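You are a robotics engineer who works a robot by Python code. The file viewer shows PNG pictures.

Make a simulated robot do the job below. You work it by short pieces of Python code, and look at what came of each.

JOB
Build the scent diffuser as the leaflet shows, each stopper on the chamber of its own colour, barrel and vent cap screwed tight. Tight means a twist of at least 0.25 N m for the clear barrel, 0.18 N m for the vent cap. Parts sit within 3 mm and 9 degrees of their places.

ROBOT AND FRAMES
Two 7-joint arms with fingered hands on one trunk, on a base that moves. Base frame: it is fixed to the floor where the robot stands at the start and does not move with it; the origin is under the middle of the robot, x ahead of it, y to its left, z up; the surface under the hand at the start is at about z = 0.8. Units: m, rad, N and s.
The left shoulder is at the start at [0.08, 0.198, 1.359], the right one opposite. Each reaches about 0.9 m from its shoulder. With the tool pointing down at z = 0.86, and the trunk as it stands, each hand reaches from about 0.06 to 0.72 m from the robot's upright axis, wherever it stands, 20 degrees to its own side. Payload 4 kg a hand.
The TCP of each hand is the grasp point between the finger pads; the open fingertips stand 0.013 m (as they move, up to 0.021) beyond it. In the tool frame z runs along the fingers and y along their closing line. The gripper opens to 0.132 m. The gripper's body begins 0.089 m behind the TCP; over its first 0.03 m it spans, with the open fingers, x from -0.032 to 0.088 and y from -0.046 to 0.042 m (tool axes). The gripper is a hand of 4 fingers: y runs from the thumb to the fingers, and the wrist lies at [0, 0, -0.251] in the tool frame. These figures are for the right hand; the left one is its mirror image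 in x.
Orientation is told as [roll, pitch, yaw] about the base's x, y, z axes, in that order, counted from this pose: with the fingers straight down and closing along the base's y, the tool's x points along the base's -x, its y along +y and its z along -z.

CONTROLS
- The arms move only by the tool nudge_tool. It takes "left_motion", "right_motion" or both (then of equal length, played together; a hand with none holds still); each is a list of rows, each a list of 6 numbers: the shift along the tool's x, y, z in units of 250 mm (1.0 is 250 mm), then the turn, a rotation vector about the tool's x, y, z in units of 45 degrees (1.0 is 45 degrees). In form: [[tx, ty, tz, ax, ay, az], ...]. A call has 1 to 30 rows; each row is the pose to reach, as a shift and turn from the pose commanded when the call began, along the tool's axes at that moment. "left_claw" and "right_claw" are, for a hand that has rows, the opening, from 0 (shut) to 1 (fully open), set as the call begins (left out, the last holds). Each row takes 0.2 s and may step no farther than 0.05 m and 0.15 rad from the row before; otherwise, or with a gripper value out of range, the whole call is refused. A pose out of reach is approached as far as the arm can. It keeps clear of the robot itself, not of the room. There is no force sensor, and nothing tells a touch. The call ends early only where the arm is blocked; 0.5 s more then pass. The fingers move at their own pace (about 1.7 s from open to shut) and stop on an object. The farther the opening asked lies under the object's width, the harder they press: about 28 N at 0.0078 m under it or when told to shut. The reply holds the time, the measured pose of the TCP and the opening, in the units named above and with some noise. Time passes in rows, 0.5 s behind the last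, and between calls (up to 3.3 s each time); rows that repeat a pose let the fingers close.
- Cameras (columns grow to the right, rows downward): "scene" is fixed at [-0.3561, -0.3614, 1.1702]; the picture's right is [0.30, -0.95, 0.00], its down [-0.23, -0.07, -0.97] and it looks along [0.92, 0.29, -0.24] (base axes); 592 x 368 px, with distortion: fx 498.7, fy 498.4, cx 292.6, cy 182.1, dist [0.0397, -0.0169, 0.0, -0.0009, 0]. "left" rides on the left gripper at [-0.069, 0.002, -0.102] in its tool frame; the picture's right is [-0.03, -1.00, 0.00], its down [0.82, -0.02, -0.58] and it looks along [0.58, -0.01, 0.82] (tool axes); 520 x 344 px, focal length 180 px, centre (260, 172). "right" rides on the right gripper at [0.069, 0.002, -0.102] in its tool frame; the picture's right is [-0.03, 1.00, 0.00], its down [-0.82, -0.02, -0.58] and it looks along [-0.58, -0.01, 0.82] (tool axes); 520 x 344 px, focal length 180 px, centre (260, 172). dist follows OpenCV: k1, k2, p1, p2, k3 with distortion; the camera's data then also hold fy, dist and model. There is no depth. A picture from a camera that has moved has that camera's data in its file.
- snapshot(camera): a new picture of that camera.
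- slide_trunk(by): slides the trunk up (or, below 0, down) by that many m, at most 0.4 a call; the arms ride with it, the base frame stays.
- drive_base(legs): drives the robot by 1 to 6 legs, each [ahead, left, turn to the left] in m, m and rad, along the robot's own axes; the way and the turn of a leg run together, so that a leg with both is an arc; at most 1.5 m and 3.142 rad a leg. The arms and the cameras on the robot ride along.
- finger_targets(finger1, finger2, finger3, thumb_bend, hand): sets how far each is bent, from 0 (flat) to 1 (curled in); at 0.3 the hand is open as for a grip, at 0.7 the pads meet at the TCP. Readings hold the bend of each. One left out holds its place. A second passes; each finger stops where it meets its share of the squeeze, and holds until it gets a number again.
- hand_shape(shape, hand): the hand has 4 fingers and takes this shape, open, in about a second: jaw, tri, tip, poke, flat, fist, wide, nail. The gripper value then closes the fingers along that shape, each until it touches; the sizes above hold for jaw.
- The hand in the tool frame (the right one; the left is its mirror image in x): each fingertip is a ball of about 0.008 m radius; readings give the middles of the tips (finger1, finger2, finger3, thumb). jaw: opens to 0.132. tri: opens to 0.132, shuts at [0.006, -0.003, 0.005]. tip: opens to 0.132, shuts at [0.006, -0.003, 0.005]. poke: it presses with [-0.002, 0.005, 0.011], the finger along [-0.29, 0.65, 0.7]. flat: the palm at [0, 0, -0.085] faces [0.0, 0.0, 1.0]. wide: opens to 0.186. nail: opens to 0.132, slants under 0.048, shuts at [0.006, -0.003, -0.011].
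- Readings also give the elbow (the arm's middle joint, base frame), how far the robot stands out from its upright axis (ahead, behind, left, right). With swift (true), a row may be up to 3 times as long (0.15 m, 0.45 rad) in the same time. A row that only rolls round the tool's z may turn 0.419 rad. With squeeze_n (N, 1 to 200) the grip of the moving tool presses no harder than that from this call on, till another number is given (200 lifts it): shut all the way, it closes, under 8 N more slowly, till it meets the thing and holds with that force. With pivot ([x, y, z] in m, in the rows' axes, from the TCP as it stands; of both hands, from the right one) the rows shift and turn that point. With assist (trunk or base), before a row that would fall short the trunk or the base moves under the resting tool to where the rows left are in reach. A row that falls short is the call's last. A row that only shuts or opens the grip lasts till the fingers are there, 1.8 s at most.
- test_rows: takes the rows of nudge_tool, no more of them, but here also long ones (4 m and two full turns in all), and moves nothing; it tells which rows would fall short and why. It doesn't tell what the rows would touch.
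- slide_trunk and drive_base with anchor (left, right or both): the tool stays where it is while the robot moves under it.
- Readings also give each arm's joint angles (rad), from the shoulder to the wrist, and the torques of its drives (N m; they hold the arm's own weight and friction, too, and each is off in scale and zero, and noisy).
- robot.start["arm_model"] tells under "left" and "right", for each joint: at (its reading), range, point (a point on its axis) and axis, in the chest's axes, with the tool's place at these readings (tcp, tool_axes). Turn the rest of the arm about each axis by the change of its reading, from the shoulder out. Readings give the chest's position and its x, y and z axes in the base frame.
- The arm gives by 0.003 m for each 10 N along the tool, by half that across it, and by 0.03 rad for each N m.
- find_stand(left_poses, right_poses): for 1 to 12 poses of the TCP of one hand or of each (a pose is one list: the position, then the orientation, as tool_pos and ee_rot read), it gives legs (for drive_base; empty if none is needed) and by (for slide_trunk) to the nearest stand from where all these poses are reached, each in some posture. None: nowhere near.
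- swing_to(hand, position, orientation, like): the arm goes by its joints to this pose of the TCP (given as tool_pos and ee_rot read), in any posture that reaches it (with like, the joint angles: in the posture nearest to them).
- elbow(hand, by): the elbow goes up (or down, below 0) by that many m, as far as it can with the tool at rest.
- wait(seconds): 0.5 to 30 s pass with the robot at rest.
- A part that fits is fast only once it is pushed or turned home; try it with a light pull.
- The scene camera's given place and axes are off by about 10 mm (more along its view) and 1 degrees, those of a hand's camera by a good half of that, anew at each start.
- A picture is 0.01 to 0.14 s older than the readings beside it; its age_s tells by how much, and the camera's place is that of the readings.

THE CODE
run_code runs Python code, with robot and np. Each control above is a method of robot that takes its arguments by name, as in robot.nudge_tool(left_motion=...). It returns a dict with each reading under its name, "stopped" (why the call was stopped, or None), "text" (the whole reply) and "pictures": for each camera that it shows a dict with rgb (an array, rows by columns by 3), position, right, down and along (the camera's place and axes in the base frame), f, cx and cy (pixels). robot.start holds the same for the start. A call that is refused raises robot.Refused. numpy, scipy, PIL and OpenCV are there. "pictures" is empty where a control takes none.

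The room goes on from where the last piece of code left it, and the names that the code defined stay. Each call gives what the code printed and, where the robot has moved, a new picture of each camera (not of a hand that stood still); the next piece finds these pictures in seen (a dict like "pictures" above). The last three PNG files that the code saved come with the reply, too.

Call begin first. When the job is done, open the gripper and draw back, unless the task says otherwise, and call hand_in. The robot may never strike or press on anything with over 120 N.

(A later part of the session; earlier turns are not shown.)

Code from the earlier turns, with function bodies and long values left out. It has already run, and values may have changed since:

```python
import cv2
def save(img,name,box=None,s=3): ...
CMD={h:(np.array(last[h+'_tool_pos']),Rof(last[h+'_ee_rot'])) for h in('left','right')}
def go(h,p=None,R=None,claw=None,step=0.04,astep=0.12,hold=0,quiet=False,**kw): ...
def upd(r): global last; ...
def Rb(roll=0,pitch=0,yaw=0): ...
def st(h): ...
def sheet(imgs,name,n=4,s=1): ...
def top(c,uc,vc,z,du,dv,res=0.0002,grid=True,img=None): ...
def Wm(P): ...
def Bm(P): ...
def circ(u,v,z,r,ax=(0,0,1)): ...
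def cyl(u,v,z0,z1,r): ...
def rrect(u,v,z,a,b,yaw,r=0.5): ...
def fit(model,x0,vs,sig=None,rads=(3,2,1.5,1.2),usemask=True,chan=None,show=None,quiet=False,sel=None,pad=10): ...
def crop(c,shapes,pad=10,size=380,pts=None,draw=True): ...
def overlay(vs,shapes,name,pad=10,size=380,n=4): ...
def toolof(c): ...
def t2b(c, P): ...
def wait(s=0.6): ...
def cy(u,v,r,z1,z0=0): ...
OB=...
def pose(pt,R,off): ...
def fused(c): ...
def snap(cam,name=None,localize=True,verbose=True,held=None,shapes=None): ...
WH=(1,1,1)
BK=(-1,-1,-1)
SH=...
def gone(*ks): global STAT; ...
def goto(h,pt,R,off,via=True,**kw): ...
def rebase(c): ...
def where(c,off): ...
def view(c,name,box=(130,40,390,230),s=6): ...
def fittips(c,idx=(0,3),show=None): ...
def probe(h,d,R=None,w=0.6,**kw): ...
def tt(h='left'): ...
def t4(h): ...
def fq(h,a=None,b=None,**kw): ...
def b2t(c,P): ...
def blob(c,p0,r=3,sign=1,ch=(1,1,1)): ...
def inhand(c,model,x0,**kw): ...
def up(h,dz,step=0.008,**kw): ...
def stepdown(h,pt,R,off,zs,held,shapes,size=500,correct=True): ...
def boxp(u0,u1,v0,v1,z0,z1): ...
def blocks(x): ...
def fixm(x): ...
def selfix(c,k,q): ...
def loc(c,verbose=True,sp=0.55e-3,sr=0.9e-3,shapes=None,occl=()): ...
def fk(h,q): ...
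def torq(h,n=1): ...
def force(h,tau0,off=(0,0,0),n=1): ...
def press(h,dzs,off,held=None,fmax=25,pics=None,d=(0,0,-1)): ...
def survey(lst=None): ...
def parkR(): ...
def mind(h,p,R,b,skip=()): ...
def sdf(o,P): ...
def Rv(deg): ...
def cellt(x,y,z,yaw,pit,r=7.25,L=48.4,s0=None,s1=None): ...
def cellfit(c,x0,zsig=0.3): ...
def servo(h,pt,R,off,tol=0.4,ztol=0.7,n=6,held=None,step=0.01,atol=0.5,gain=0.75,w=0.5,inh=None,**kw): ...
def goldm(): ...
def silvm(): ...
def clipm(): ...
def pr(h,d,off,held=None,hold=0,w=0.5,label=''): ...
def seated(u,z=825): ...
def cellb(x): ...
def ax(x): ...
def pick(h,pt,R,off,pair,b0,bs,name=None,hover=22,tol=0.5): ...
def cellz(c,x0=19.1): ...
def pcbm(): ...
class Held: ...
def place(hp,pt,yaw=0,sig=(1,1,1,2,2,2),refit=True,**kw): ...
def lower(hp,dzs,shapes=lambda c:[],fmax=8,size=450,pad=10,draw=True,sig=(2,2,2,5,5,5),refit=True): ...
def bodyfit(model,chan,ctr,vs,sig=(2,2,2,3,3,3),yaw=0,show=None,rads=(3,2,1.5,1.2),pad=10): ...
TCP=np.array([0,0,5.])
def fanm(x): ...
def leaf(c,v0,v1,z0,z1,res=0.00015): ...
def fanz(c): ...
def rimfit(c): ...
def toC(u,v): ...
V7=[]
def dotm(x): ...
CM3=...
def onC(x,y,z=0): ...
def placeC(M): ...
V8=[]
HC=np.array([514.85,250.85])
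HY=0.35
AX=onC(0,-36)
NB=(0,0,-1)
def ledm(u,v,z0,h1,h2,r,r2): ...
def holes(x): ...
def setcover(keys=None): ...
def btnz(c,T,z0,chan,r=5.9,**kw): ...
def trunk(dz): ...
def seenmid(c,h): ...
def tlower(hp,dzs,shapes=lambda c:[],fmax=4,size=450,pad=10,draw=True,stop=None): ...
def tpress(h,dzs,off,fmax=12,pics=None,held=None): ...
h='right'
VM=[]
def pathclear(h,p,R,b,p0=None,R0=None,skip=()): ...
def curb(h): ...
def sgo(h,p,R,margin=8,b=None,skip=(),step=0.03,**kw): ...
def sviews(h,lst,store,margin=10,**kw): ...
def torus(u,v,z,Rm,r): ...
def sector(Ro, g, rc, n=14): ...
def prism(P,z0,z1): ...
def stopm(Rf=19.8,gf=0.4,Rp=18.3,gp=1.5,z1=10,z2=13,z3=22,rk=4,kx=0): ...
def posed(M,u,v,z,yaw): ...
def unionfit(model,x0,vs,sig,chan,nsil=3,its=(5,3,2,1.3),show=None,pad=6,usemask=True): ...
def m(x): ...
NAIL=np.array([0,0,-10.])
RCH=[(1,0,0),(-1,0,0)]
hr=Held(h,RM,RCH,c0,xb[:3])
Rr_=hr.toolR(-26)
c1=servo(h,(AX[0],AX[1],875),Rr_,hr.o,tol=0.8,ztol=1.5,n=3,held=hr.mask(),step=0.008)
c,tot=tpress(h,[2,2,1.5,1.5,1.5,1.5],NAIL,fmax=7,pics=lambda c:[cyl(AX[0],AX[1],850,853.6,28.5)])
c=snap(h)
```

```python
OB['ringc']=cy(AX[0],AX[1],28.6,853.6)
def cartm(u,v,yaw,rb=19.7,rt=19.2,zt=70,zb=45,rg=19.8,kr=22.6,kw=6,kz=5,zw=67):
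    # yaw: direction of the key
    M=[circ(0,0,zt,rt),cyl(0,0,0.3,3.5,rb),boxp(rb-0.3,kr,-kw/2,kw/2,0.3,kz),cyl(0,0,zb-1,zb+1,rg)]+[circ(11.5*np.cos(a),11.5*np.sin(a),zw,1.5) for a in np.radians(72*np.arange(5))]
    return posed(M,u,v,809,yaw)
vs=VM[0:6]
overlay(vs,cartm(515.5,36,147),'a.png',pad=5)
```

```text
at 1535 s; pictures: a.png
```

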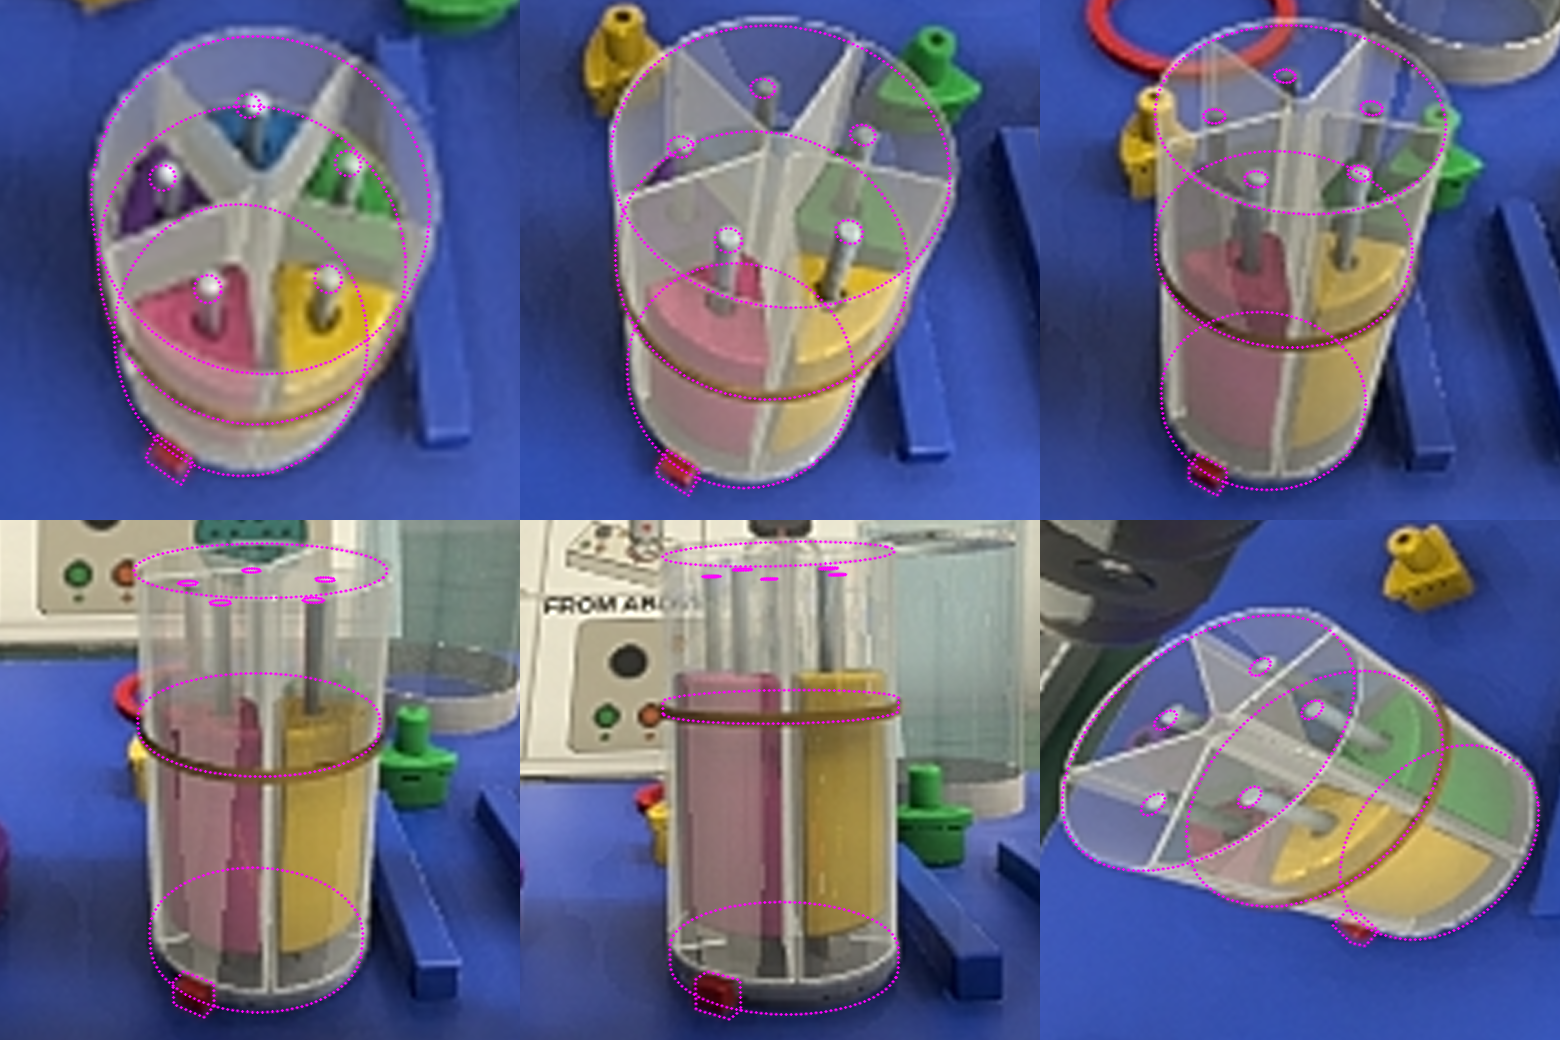

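```python
def cm2(x):
    u,v,yaw,r,zt,kr,kw,kz,zw,rw=x
    M=[cyl(0,0,3,zt,r),boxp(r-0.5,kr,-kw/2,kw/2,0.3,kz)]+[circ(rw*np.cos(a),rw*np.sin(a),zw,1.4) for a in np.radians(72*np.arange(5))]
    return posed(M,u,v,809,yaw)
CA=fit(cm2,[515.5,36,147,19.5,70,22.4,5.5,4.5,67,11.5],[VM[i] for i in (0,1,2,3,5)],sig=[1,1,3,1,1,1,1,1,1,0.5],chan=[WH,(1,-1,-1)]+[WH]*5,show='a.png',pad=5)
# notch width on the cover
c=V8[0]; save(np.hstack([top(cc,AX[0]/1e3-0.018,AX[1]/1e3,0.8634,0.024,0.024,res=0.00004) for cc in (V8[0],V8[1],V8[2])]),'b.png',None,1); print(AX)
```

```text
fit [515.98  35.46 145.08  19.74  70.58  22.8    5.17   3.49  67.02  11.52] n 1190 med 0.23
[515.0699 214.8507 850.    ]
at 1535 s; pictures: a.png, b.png
```

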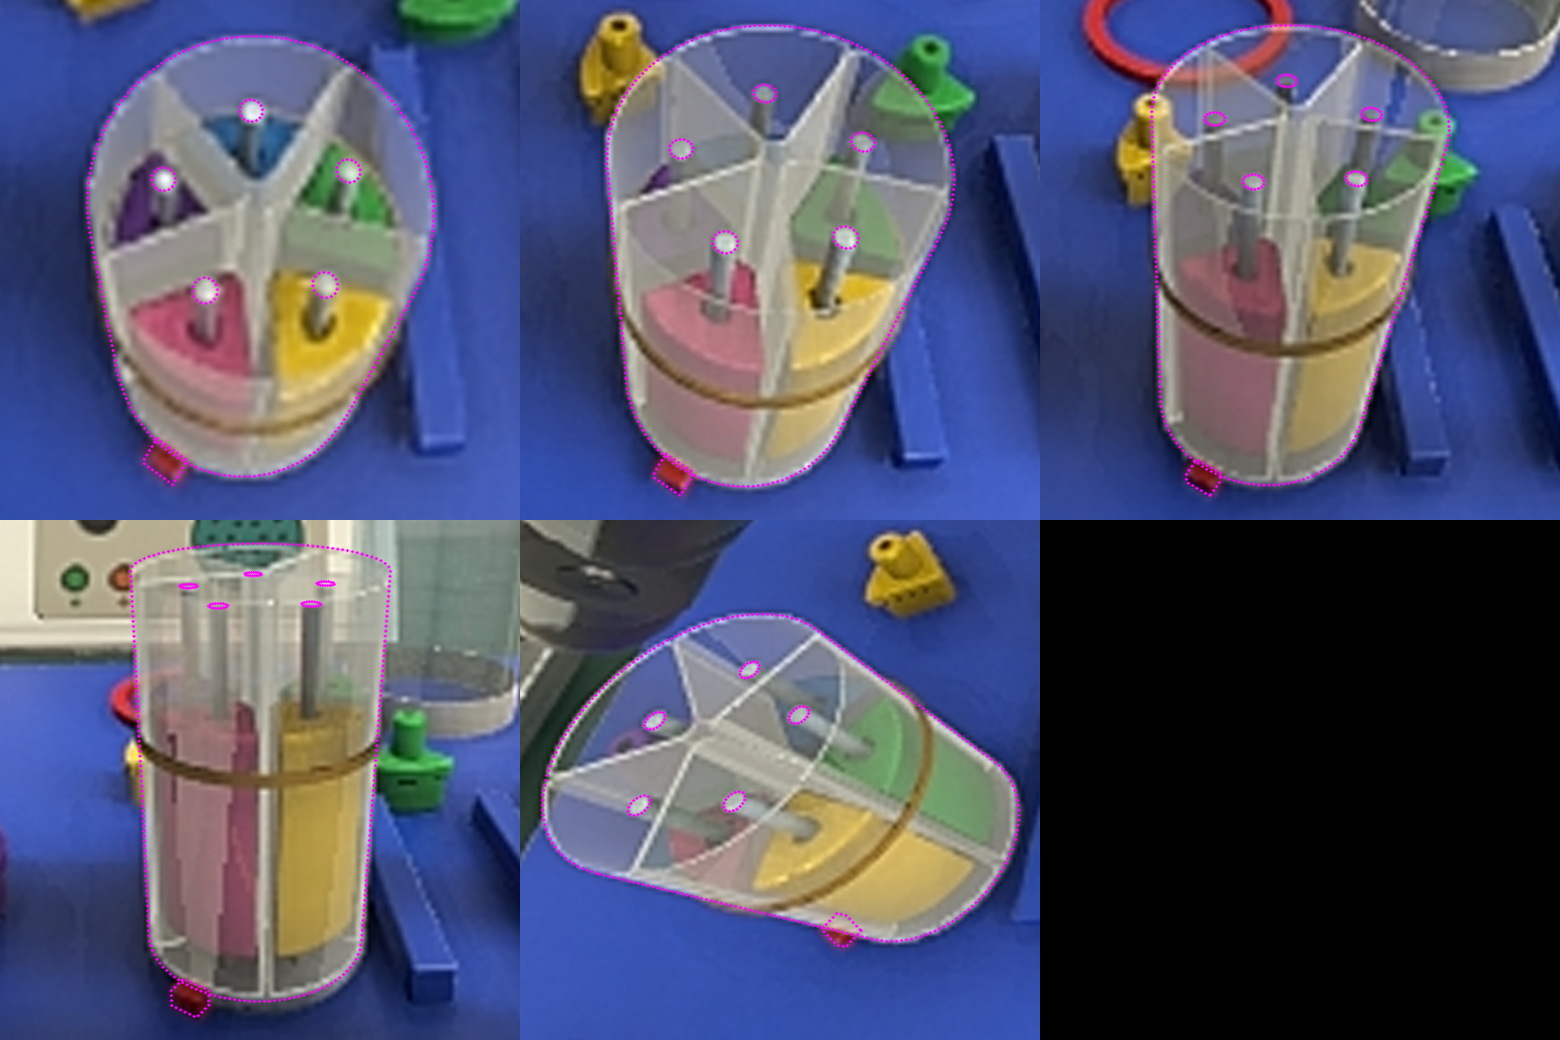

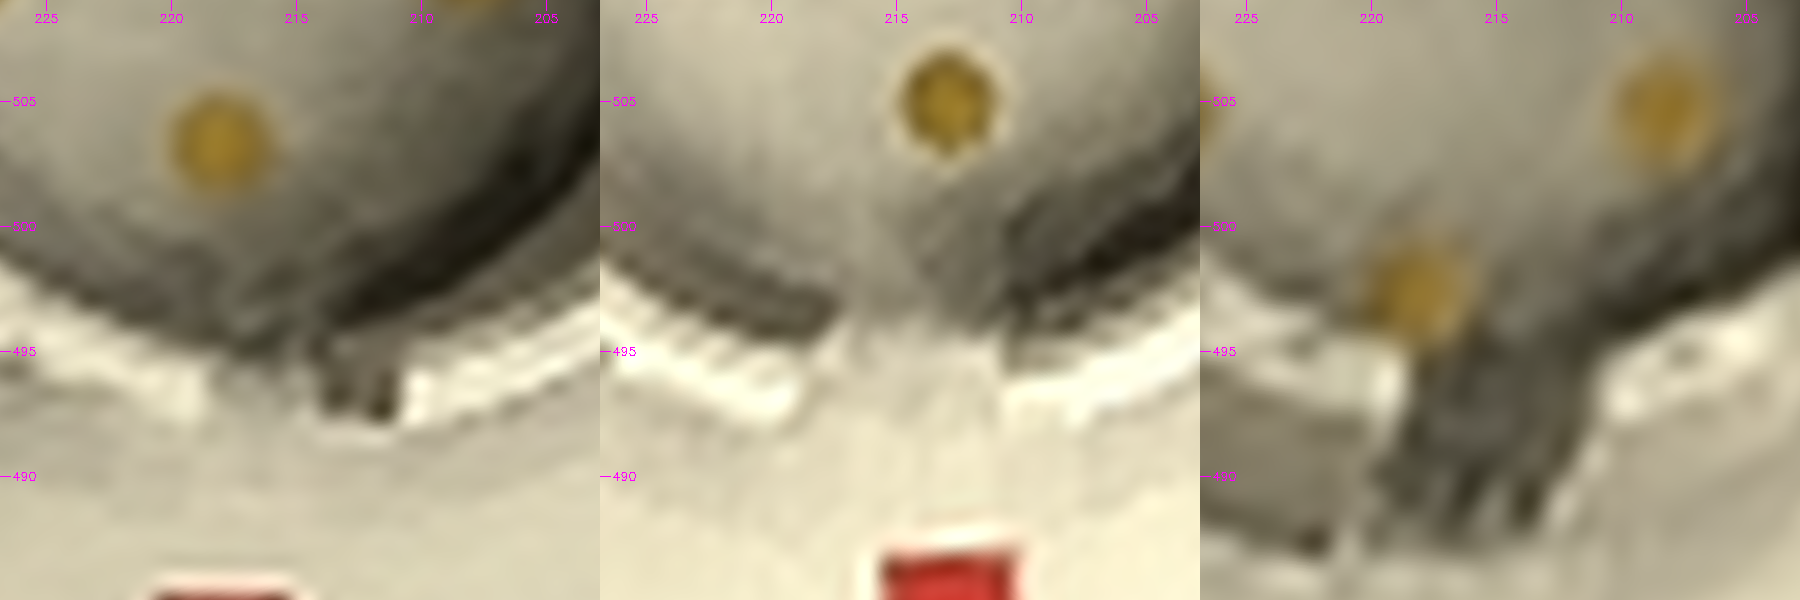

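```python
CA[3]=19.6
CAM_=[P-[CA[0],CA[1],809] for P in cm2([CA[0],CA[1],180,*CA[3:]])]   # key toward -u at yaw 0
CACH=[WH,(1,-1,-1)]+[WH]*5
for i,P in enumerate(cm2(CA)[:2]): SH['cart%d'%i]=(P,CACH[i])
OB['cart']=cy(CA[0],CA[1],20,880)
yaw=CA[2]-180; R=Rb(0,0,yaw); pt=(CA[0],CA[1],863)
print(mind(h,*pose(pt,R,TCP),[0.55]*4,skip=('cart',)))
up(h,25,0.02)
go(h,claw=46/132,hold=1,quiet=True,squeeze_n=12)
r=sgo(h,*pose((pt[0],pt[1],920),R,TCP)); t4(h)
c=servo(h,(pt[0],pt[1],893),R,TCP,tol=1,ztol=1.5,n=3)
c=servo(h,pt,R,TCP,tol=0.5,ztol=1,n=6,step=0.008,gain=0.6); t4(h)
overlay([c],cm2(CA),'a.png',pad=25)
```

```text
(26.7, 'purplek', 'f1nail')
    [0.56, 0.56, 0.56, 0.56] [[18.1, 29.7, 5.0], [-18.2, 30.4, 4.5], [-17.6, -30.6, 5.2], [18.2, -30.4, 4.9]] gaps near 44.1 far 45.0
  servo err [-0.15 -2.2   0.96] [ 0.04  0.02 -0.15]
  servo err [0.1  1.29 0.08] [ 0.01  0.   -0.13]
  servo err [0.47 0.65 0.12] [ 0.    0.04 -0.19]
  servo err [ 0.59  0.04 -0.92] [ 0.13  0.08 -0.14]
  servo err [0.38 0.14 0.03] [ 0.1   0.11 -0.17]
    [0.56, 0.56, 0.56, 0.56] [[18.1, 29.7, 5.0], [-18.2, 30.4, 4.5], [-17.6, -30.6, 5.2], [18.2, -30.4, 4.9]] gaps near 44.1 far 45.0
at 1547 s; pictures: scene, right, a.png
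```

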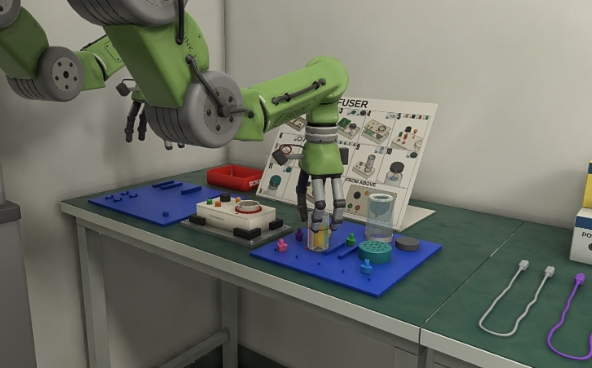

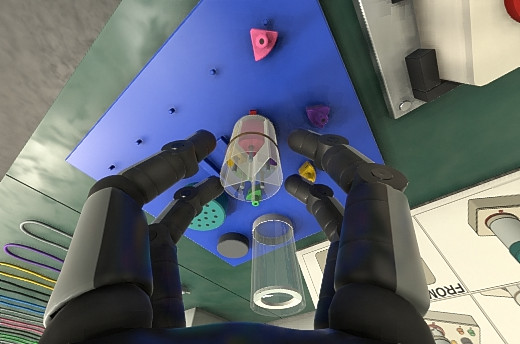

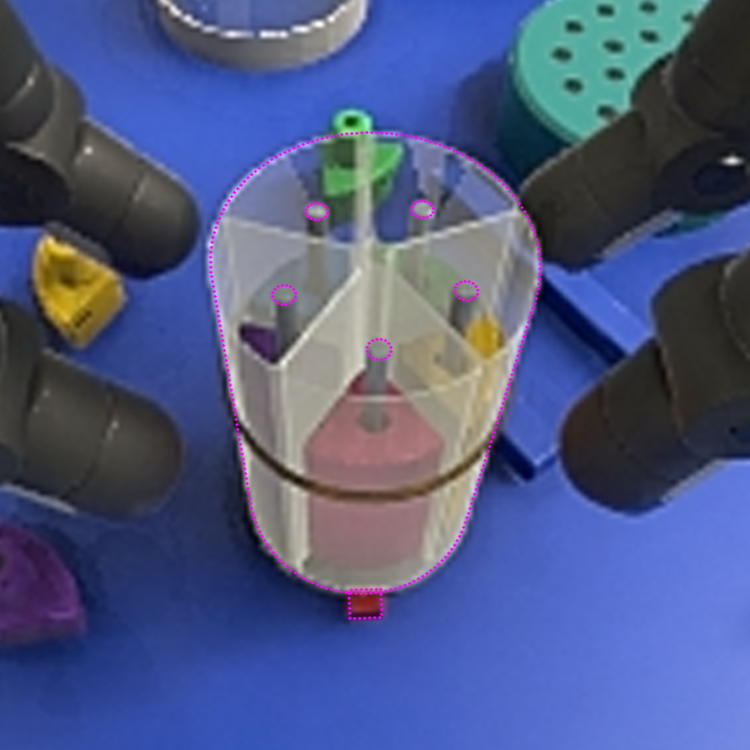

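```python
go(h,claw=32/132,hold=1,quiet=True); t4(h)
go(h,claw=14/132,hold=1,quiet=True,squeeze_n=12); wait(0.8); t4(h)
gone('cart0','cart1','cart')
c0=snap(h,verbose=False)
xb=bodyfit(CAM_,CACH,(CA[0],CA[1],809),[c0],yaw=yaw,sig=(2,2,0.5,1,1,3))
hq=Held(h,CAM_,CACH,c0,xb[:3],yaw=xb[5]); hq.update(c0,sig=(1,1,0.5,2,2,2)); hq.state(c0)
up(h,12,0.003); wait(0.5); c1=snap(h,verbose=False,held=hq.mask()); hq.update(c1,sig=(1,1,0.5,2,2,2)); hq.state(c1); t4(h)
sheet([crop(cc,[t2b(cc,P) for P in hq.pts()],size=800,pad=15) for cc in (c0,c1)],'a.png',2)
```

```text
[0.6, 0.6, 0.6, 0.61] [[18.2, 23.3, 5.0], [-17.6, 23.9, 5.5], [-18.3, -24.9, 5.6], [19.0, -23.4, 6.1]] gaps near 30.7 far 32.8
    [0.65, 0.65, 0.65, 0.64] [[17.8, 16.8, 6.2], [-18.4, 16.6, 4.8], [-18.3, -15.6, 3.9], [19.4, -15.5, 4.8]] gaps near 16.4 far 16.2
fit [516.55  36.12 809.91  -0.28   0.56 -35.16] n 102 med 0.29
fit [-0.16  0.03  0.49 -0.38  0.4  -0.4 ] n 107 med 0.24
part at [516.43  36.23 810.4 ] rot [ -0.38   0.4  -35.56]
fit [-0.25  0.04  0.21  0.03  0.1   0.18] n 110 med 0.23
part at [515.34  37.01 821.12] rot [ -0.41   0.43 -35.37]
    [0.65, 0.65, 0.65, 0.64] [[17.8, 16.8, 6.2], [-18.4, 16.6, 4.8], [-18.3, -15.6, 3.9], [19.4, -15.5, 4.8]] gaps near 16.4 far 16.2
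at 1552 s; pictures: scene, right, a.png
```

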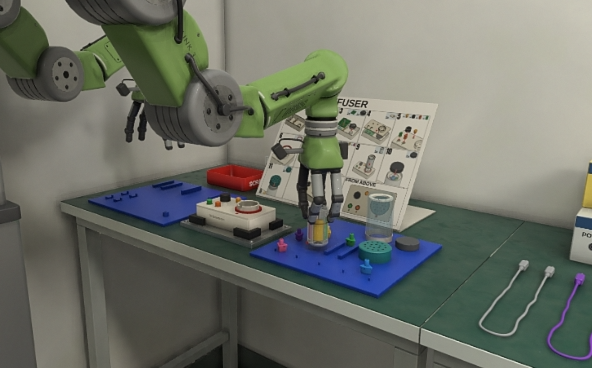

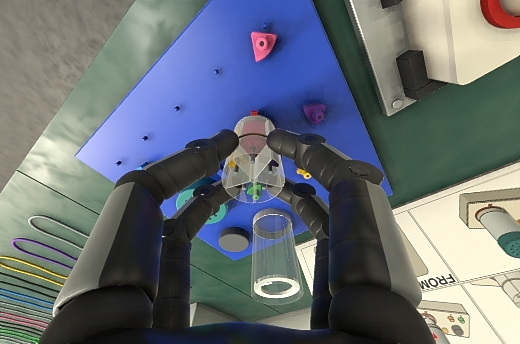

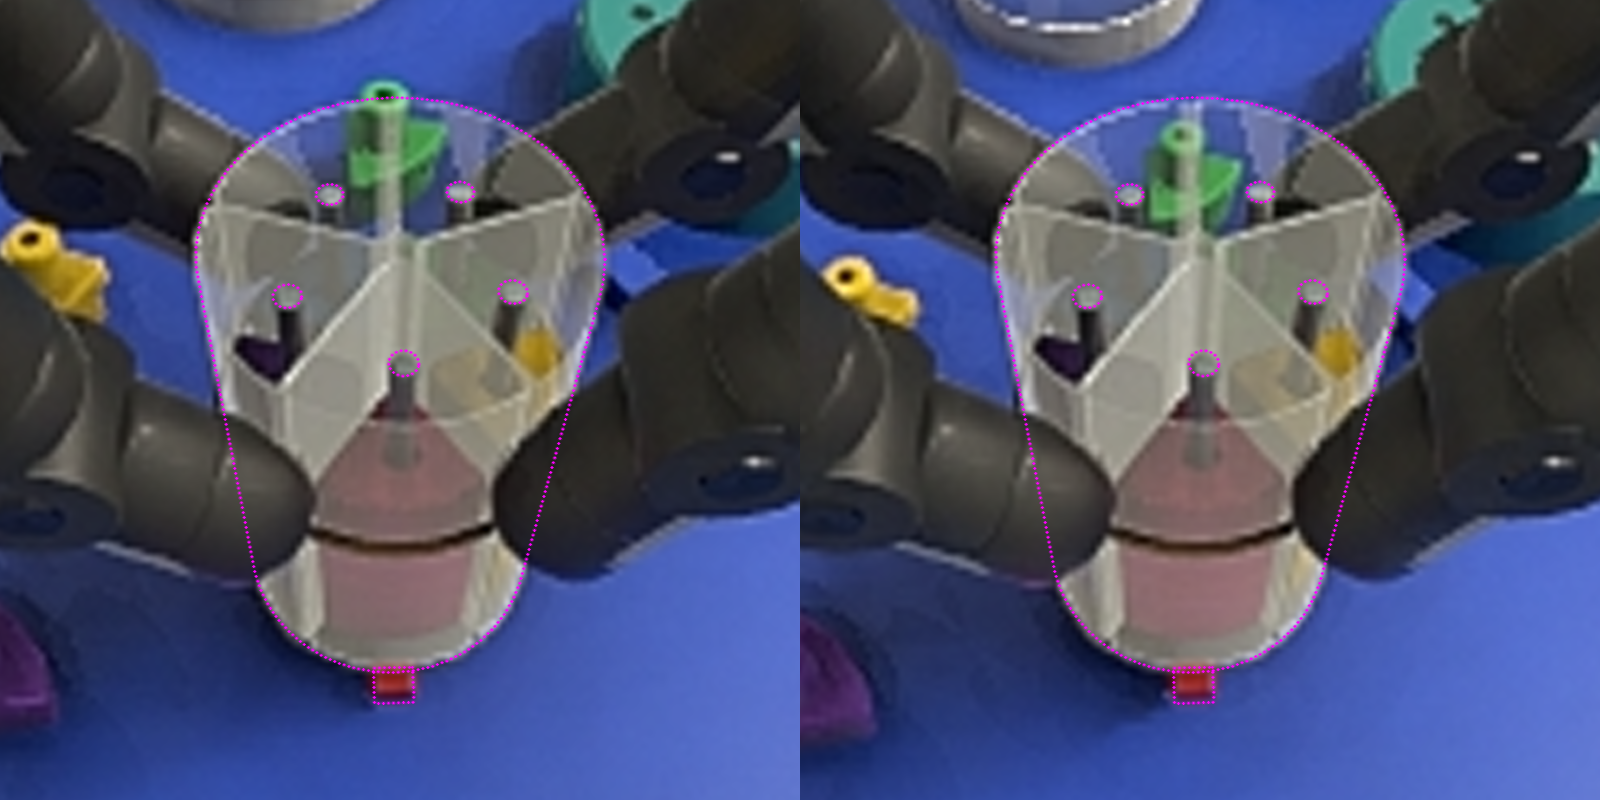

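```python
up(h,65,0.012)
Rq=hq.toolR(HY)
goto(h,(AX[0],AX[1],886),Rq,hq.o,step=0.015); st(h)
c1=servo(h,(AX[0],AX[1],874),Rq,hq.o,tol=0.8,ztol=1.5,n=3,held=hq.mask(),step=0.006,atol=0.3)
hq.update(c1,sig=(1,1,0.3,1,1,1),apply=False)
c2=servo(h,(AX[0],AX[1],867),Rq,hq.o,tol=0.5,ztol=1,n=4,held=hq.mask(),step=0.004,atol=0.3)
def collarm(): return [circ(AX[0],AX[1],863.4,20.35),circ(AX[0],AX[1],863.4,22.8),placeC([boxp(-23,-20,-40,-32,13.3,13.4)])[0]]
sheet([crop(cc,[t2b(cc,P) for P in [circ(0,0,0,19.6)@hq.R.T+hq.o,hq.pts()[1]]]+collarm(),size=800,pad=8,draw=d) for d in (True,False) for cc in (c1,c2)],'a.png',2)
```

```text
right uvz [0.5147 0.2156 0.9442] rpy [ 0.3 -0.4  0.3] w 0.0193 err mm [-0.4  1.7  0.8] deg [-0.  -0.1 -0.3] q [-0.5  -0.13  0.74  1.3   2.2   2.44  1.11]
  servo err [-0.36  1.17  0.17] [ 0.13 -0.14 -0.35]
  servo err [ 0.45  0.43 -0.5 ] [ 0.09 -0.06  0.14]
fit [-0.29 -0.15  0.16 -0.23  0.23  0.16] n 102 med 0.21
  servo err [ 0.55 -0.24 -0.93] [ 0.07 -0.08  0.15]
  servo err [ 0.69 -0.22  0.42] [ 0.08 -0.06  0.15]
  servo err [ 0.29  0.62 -0.22] [ 0.1  -0.07  0.16]
  servo err [-0.18  0.16  0.03] [ 0.08 -0.06  0.13]
at 1563 s; pictures: scene, right, a.png
```

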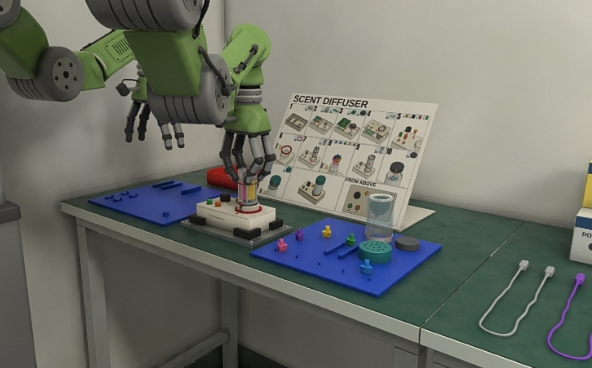

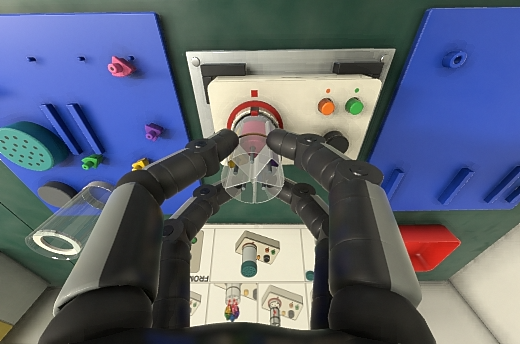

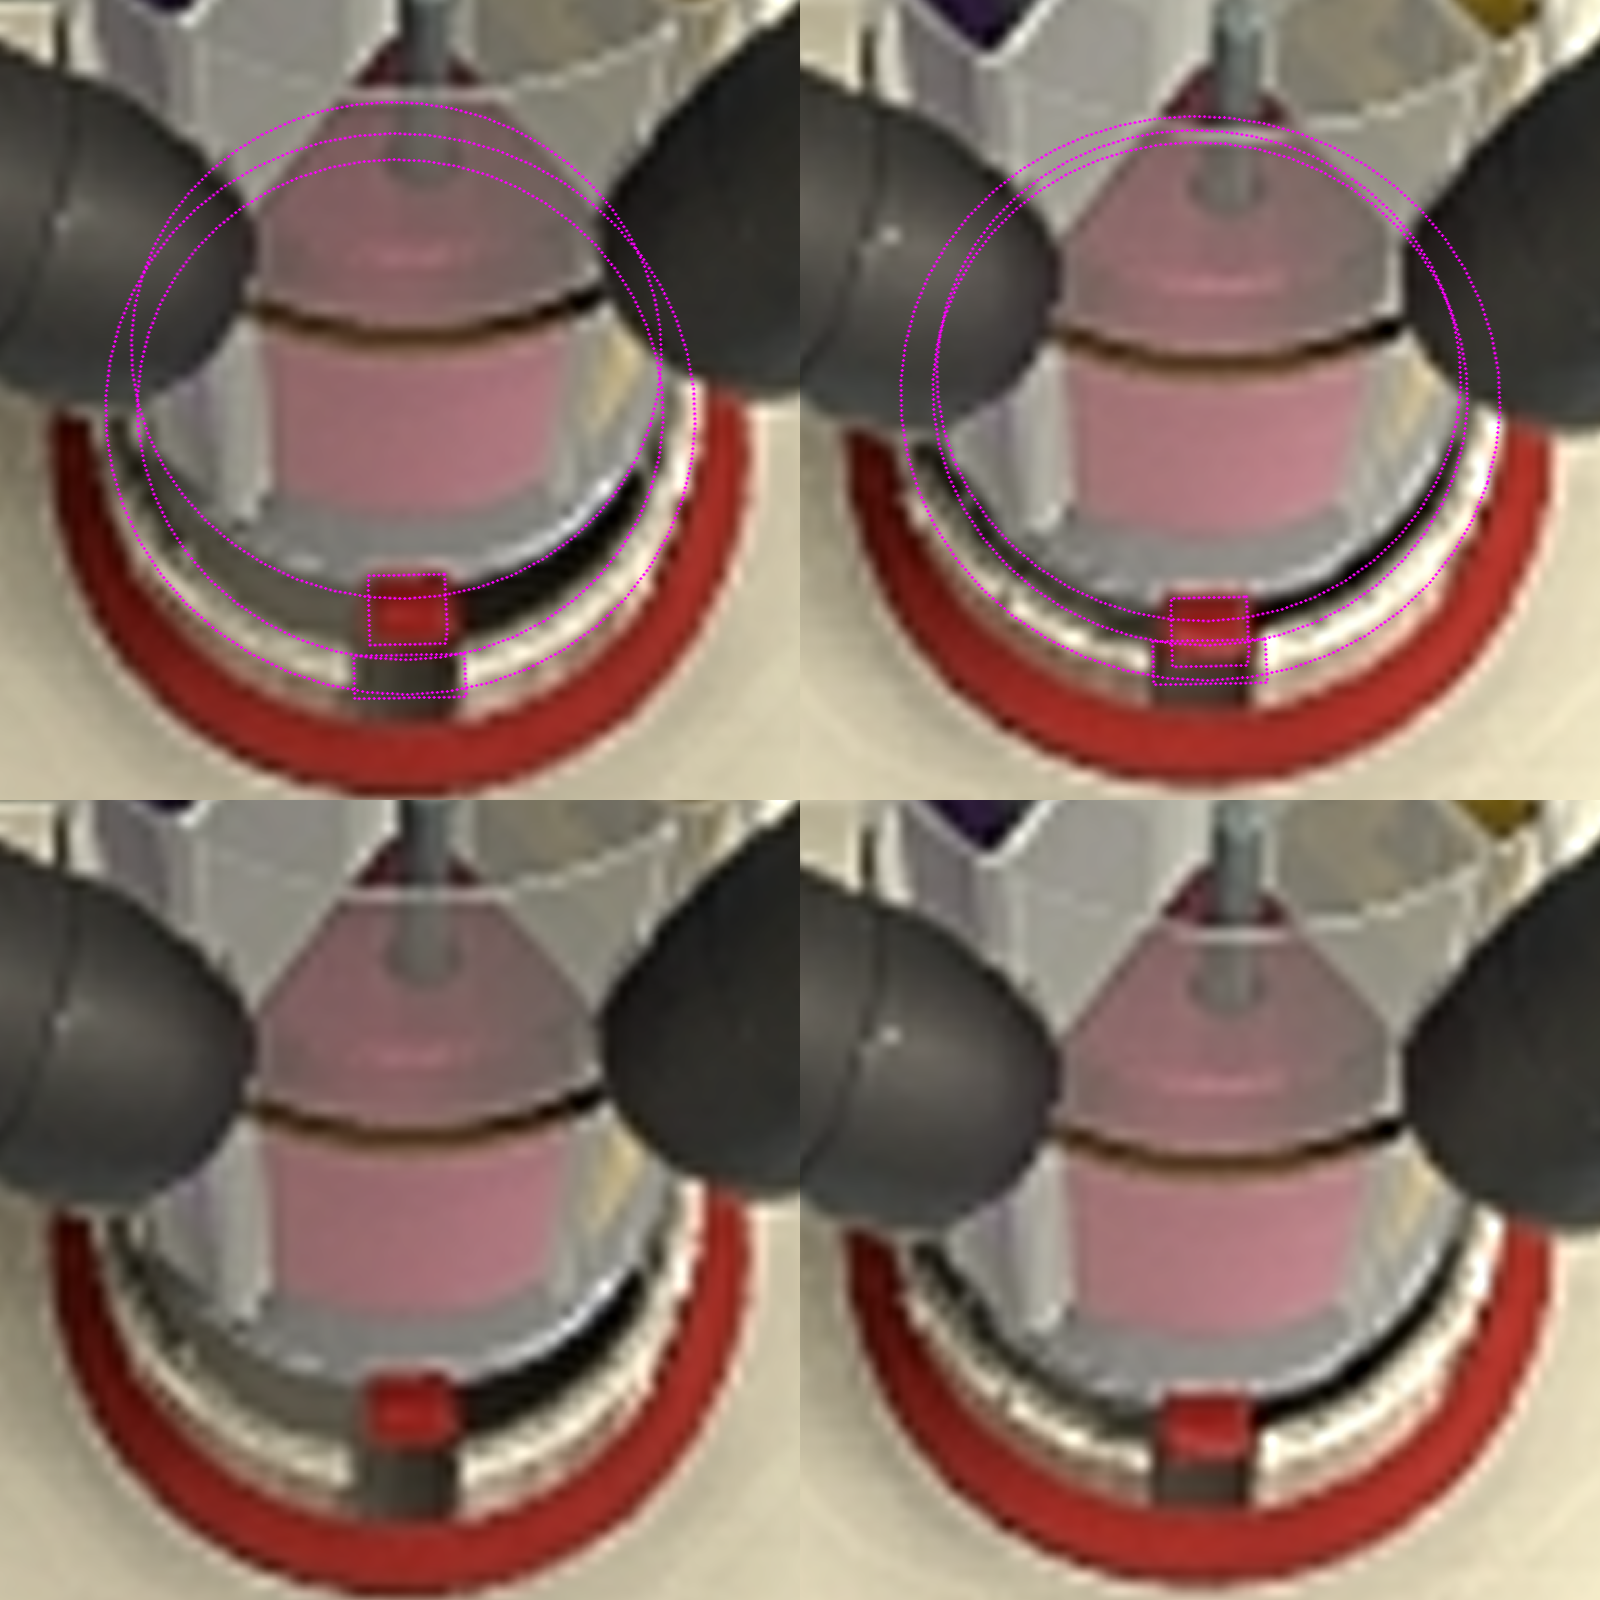

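```python
c=servo(h,(AX[0],AX[1]+0.2,865.5),Rq,hq.o,tol=0.4,ztol=1,n=6,held=hq.mask(),step=0.004,atol=0.4,gain=0.55)
c=tlower(hq,[1.5,1.5,1.5,2,2,2,2,2,1.5,1.5,1.5,1.5],shapes=lambda c:collarm(),fmax=6,draw=False)
```

```text
servo err [-0.8  -0.67 -0.26] [ 0.08 -0.08  0.14]
  servo err [ 0.09 -0.05  0.08] [ 0.09 -0.06  0.14]
dz 1.5 defl [ 0.2 -0.1 -0.3] F [-0.   0.2  0.8] part at [515.35 215.05 863.78] rot [ 0.09 -0.08  0.49]
dz 1.5 defl [-0.9 -0.7 -0.2] F [0.1 0.2 0.2] part at [514.31 214.44 862.31] rot [ 0.12 -0.1   0.57]
dz 1.5 defl [-0.5 -0.6 -0.6] F [-0.2 -0.2  1.1] part at [514.76 214.59 860.48] rot [ 0.11 -0.11  0.53]
dz 2 defl [-0.1 -0.4 -0.3] F [-0.4 -0.3  1.7] part at [515.08 214.66 858.74] rot [ 0.07 -0.07  0.51]
dz 2 defl [-0.2  0.3  0. ] F [-0.2 -0.2  0.6] part at [514.98 215.45 857.05] rot [ 0.07 -0.06  0.5 ]
dz 2 defl [-0.7 -0.3 -0.2] F [-0.2 -0.2  0.7] part at [514.45 214.86 854.84] rot [ 0.11 -0.08  0.51]
dz 2 defl [-0.2 -0.3 -0. ] F [-0.   0.1  0.2] part at [514.93 214.86 853.04] rot [ 0.1  -0.05  0.52]
dz 2 defl [0.1 0.1 0.4] F [0.1 0.1 2. ] part at [515.23 215.17 851.45] rot [ 0.06 -0.06  0.49]
dz 1.5 defl [-0.2 -0.1  1.2] F [0.2 0.5 3.5] part at [515.16 215.01 850.78] rot [ 0.08 -0.21  0.55]
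dz 1.5 defl [ 0.1 -0.2  2.4] F [0.2 0.3 6. ] part at [515.21 214.58 850.48] rot [-0.24  0.01  0.51]
dz 1.5 defl [ 0.4 -0.2  3.6] F [-0.6 -0.3 10.9] part at [515.54 214.69 850.17] rot [-0.18 -0.04  0.51]
at 1579 s; pictures: scene, right, left, a.png
```

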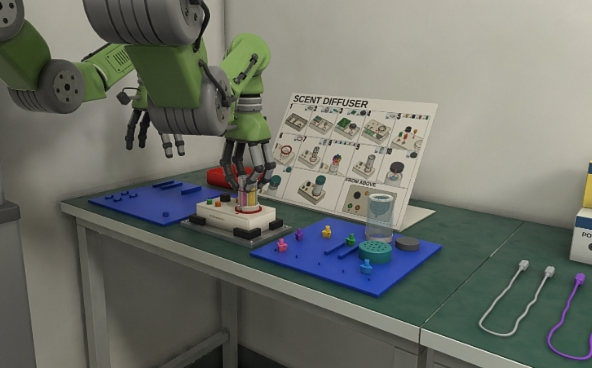

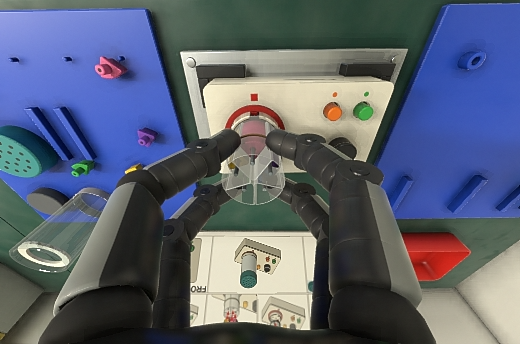

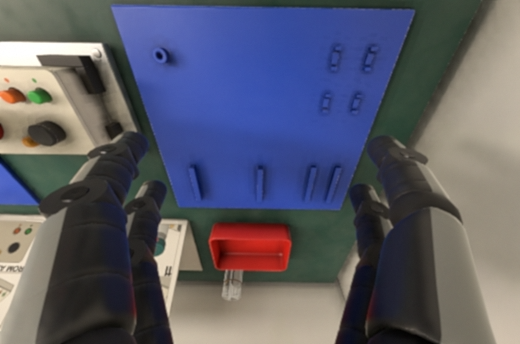

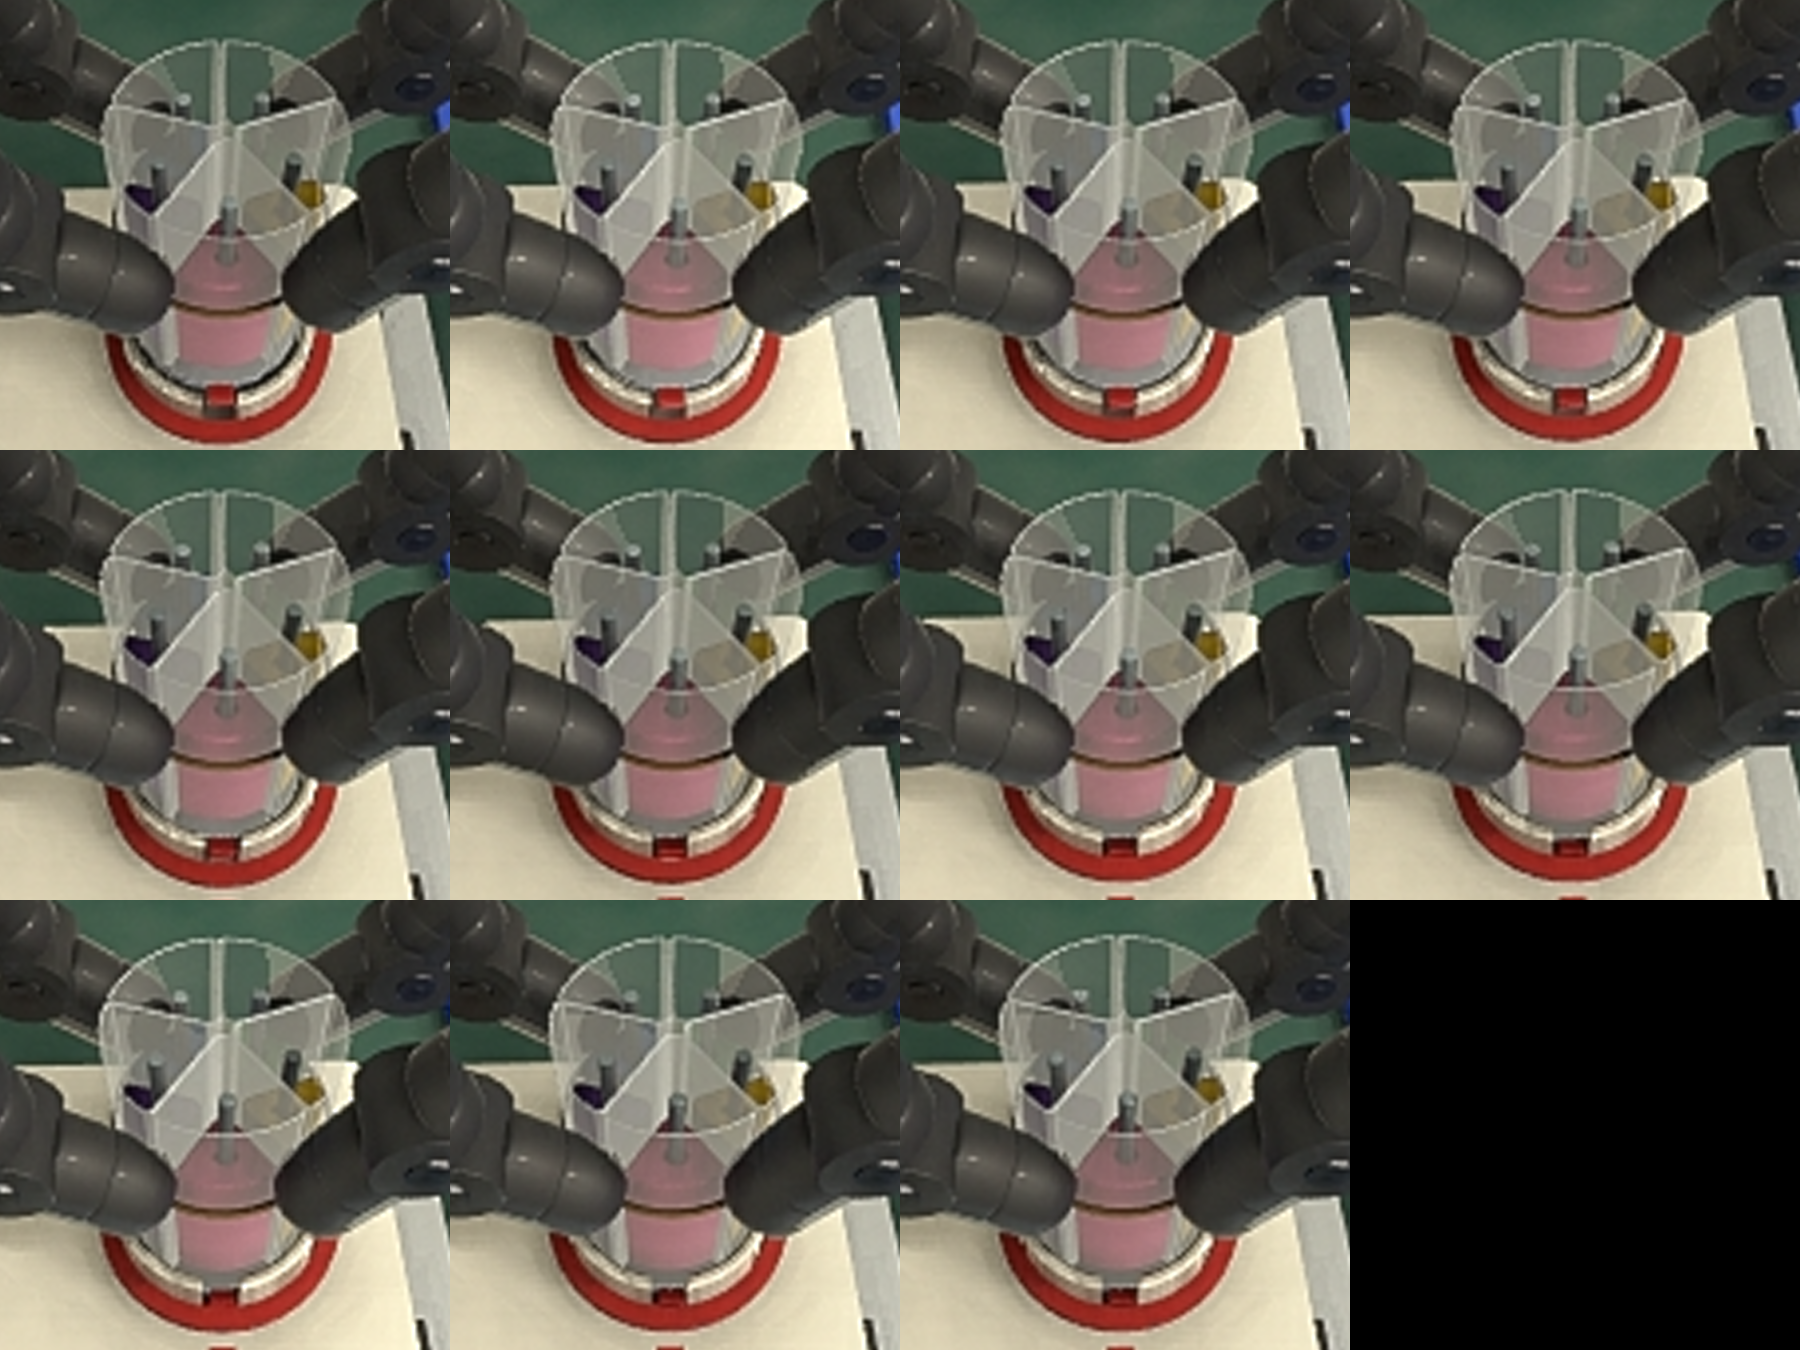

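```python
c=tlower(hq,[1.5],fmax=6,draw=False)
trunk(5.0); wait(0.5); tau0=torq(h,2); cs=[]
for dz in (0,1.5,1.5):
    if dz: trunk(dz); wait(0.5)
    c=snap(h,verbose=False,held=hq.mask(),shapes=[SH[k] for k in SH if k[0]!='c']); cs.append(c)
    print(np.round(force(h,tau0,hq.o),1),np.round(Bm(toolof(c)[0]-CMD[h][0]),1),end=' '); hq.state(c)
    bodyfit([rrect(0,0,0,88.4,156.4,0,6.5)]+CM3[4:7],[WH,NB,BK,BK],(HC[0],HC[1],850),[c],yaw=HY,sig=(1,1,2,1,1,1))
sheet([crop(c,[cyl(AX[0]-15,AX[1],850,863,30)],size=600,pad=5,draw=False) for c in cs],'a.png',3)
```

```text
dz 1.5 defl [ 0.6 -0.1  4.8] F [-0.5 -0.3  1.3] part at [515.73 214.81 849.85] rot [-0.16 -0.    0.51]
[0.2 0.2 0.2] [ 0.2 -0.1  0.5] part at [515.13 214.64 850.5 ] rot [-0.26  0.15  0.49]
fit [516.09 251.2  850.21   0.01   0.     0.23] n 244 med 0.19
[ 0.5  0.2 -4.2] [-0.4  0.1 -0.2] part at [514.49 214.85 851.32] rot [-0.27  0.18  0.48]
fit [515.16 250.76 850.61   0.05  -1.01  -0.59] n 248 med 0.17
[-0.5 -0.4 -3.5] [-0.2  0.1 -0.4] part at [514.68 214.9  852.66] rot [-0.27  0.24  0.47]
fit [516.07 251.23 850.08  -0.06   0.35   0.3 ] n 277 med 0.19
at 1585 s; pictures: scene, left, a.png
```

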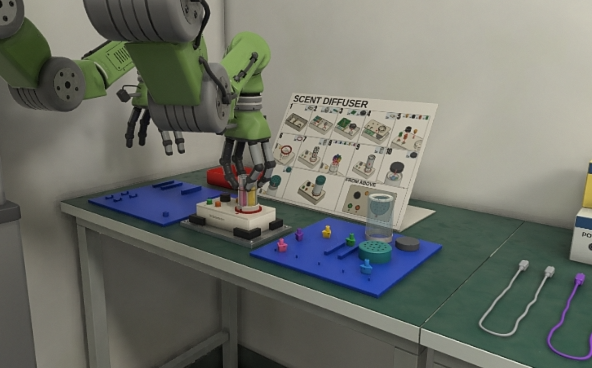

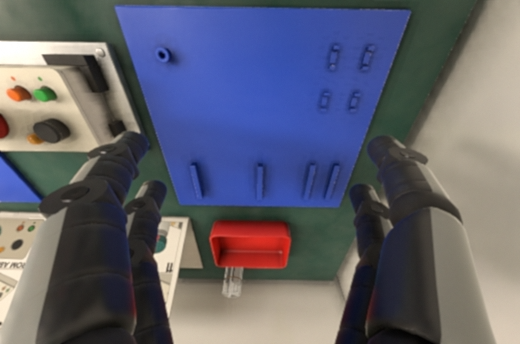

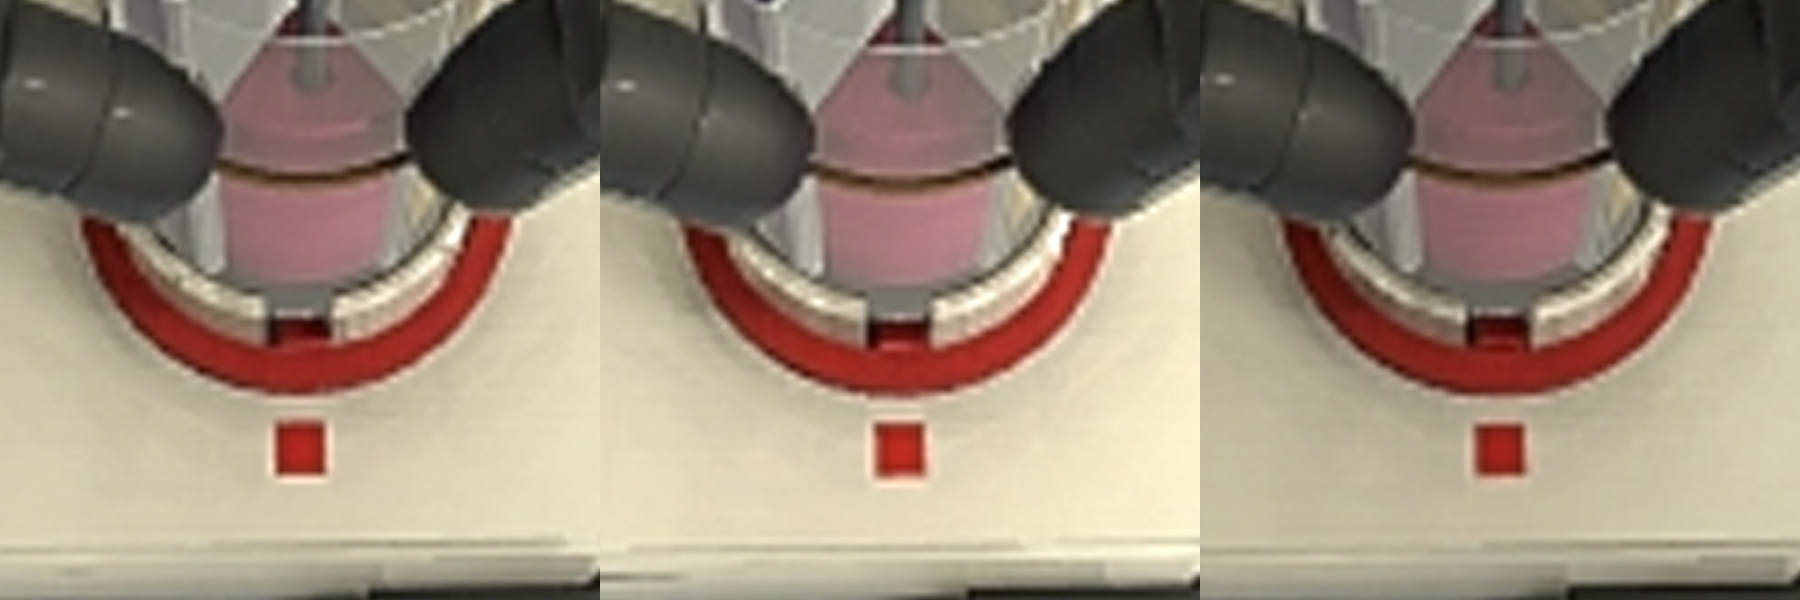

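```python
s0=snap('scene'); trunk(2.0); wait(0.5); s1=snap('scene')
c=snap(h,verbose=False,held=hq.mask(),shapes=[SH[k] for k in SH if k[0]!='c'])
print(np.round(force(h,tau0,hq.o),1),np.round(Bm(toolof(c)[0]-CMD[h][0]),1),end=' '); hq.state(c)
bodyfit([rrect(0,0,0,88.4,156.4,0,6.5)]+CM3[4:7],[WH,NB,BK,BK],(HC[0],HC[1],850),[c],yaw=HY,sig=(1,1,2,1,1,1))
trunk(-4.6); wait(0.5); s2=snap('scene'); c2=snap(h,verbose=False,held=hq.mask()); print(np.round(force(h,tau0,hq.o),1)); hq.state(c2)
sheet([cv2.resize(s['rgb'][170:245,190:285],None,fx=6.5,fy=6.5,interpolation=cv2.INTER_CUBIC) for s in (s0,s1,s2)],'b.png',3)
sheet([crop(cc,[cyl(AX[0]-15,AX[1],850,863,30)],size=600,pad=5,draw=False) for cc in (c,c2)],'a.png',2)
```

```text
[-0.3 -0.1 -3.3] [-0.5 -0.3 -0.2] part at [514.4  214.43 854.84] rot [-0.26  0.21  0.48]
fit [515.92 251.16 850.07   0.07   0.32   0.45] n 274 med 0.18
[-0.6 -0.2 -1.9]
part at [514.92 214.48 850.71] rot [-0.27  0.24  0.49]
at 1588 s; pictures: scene, b.png, a.png
```

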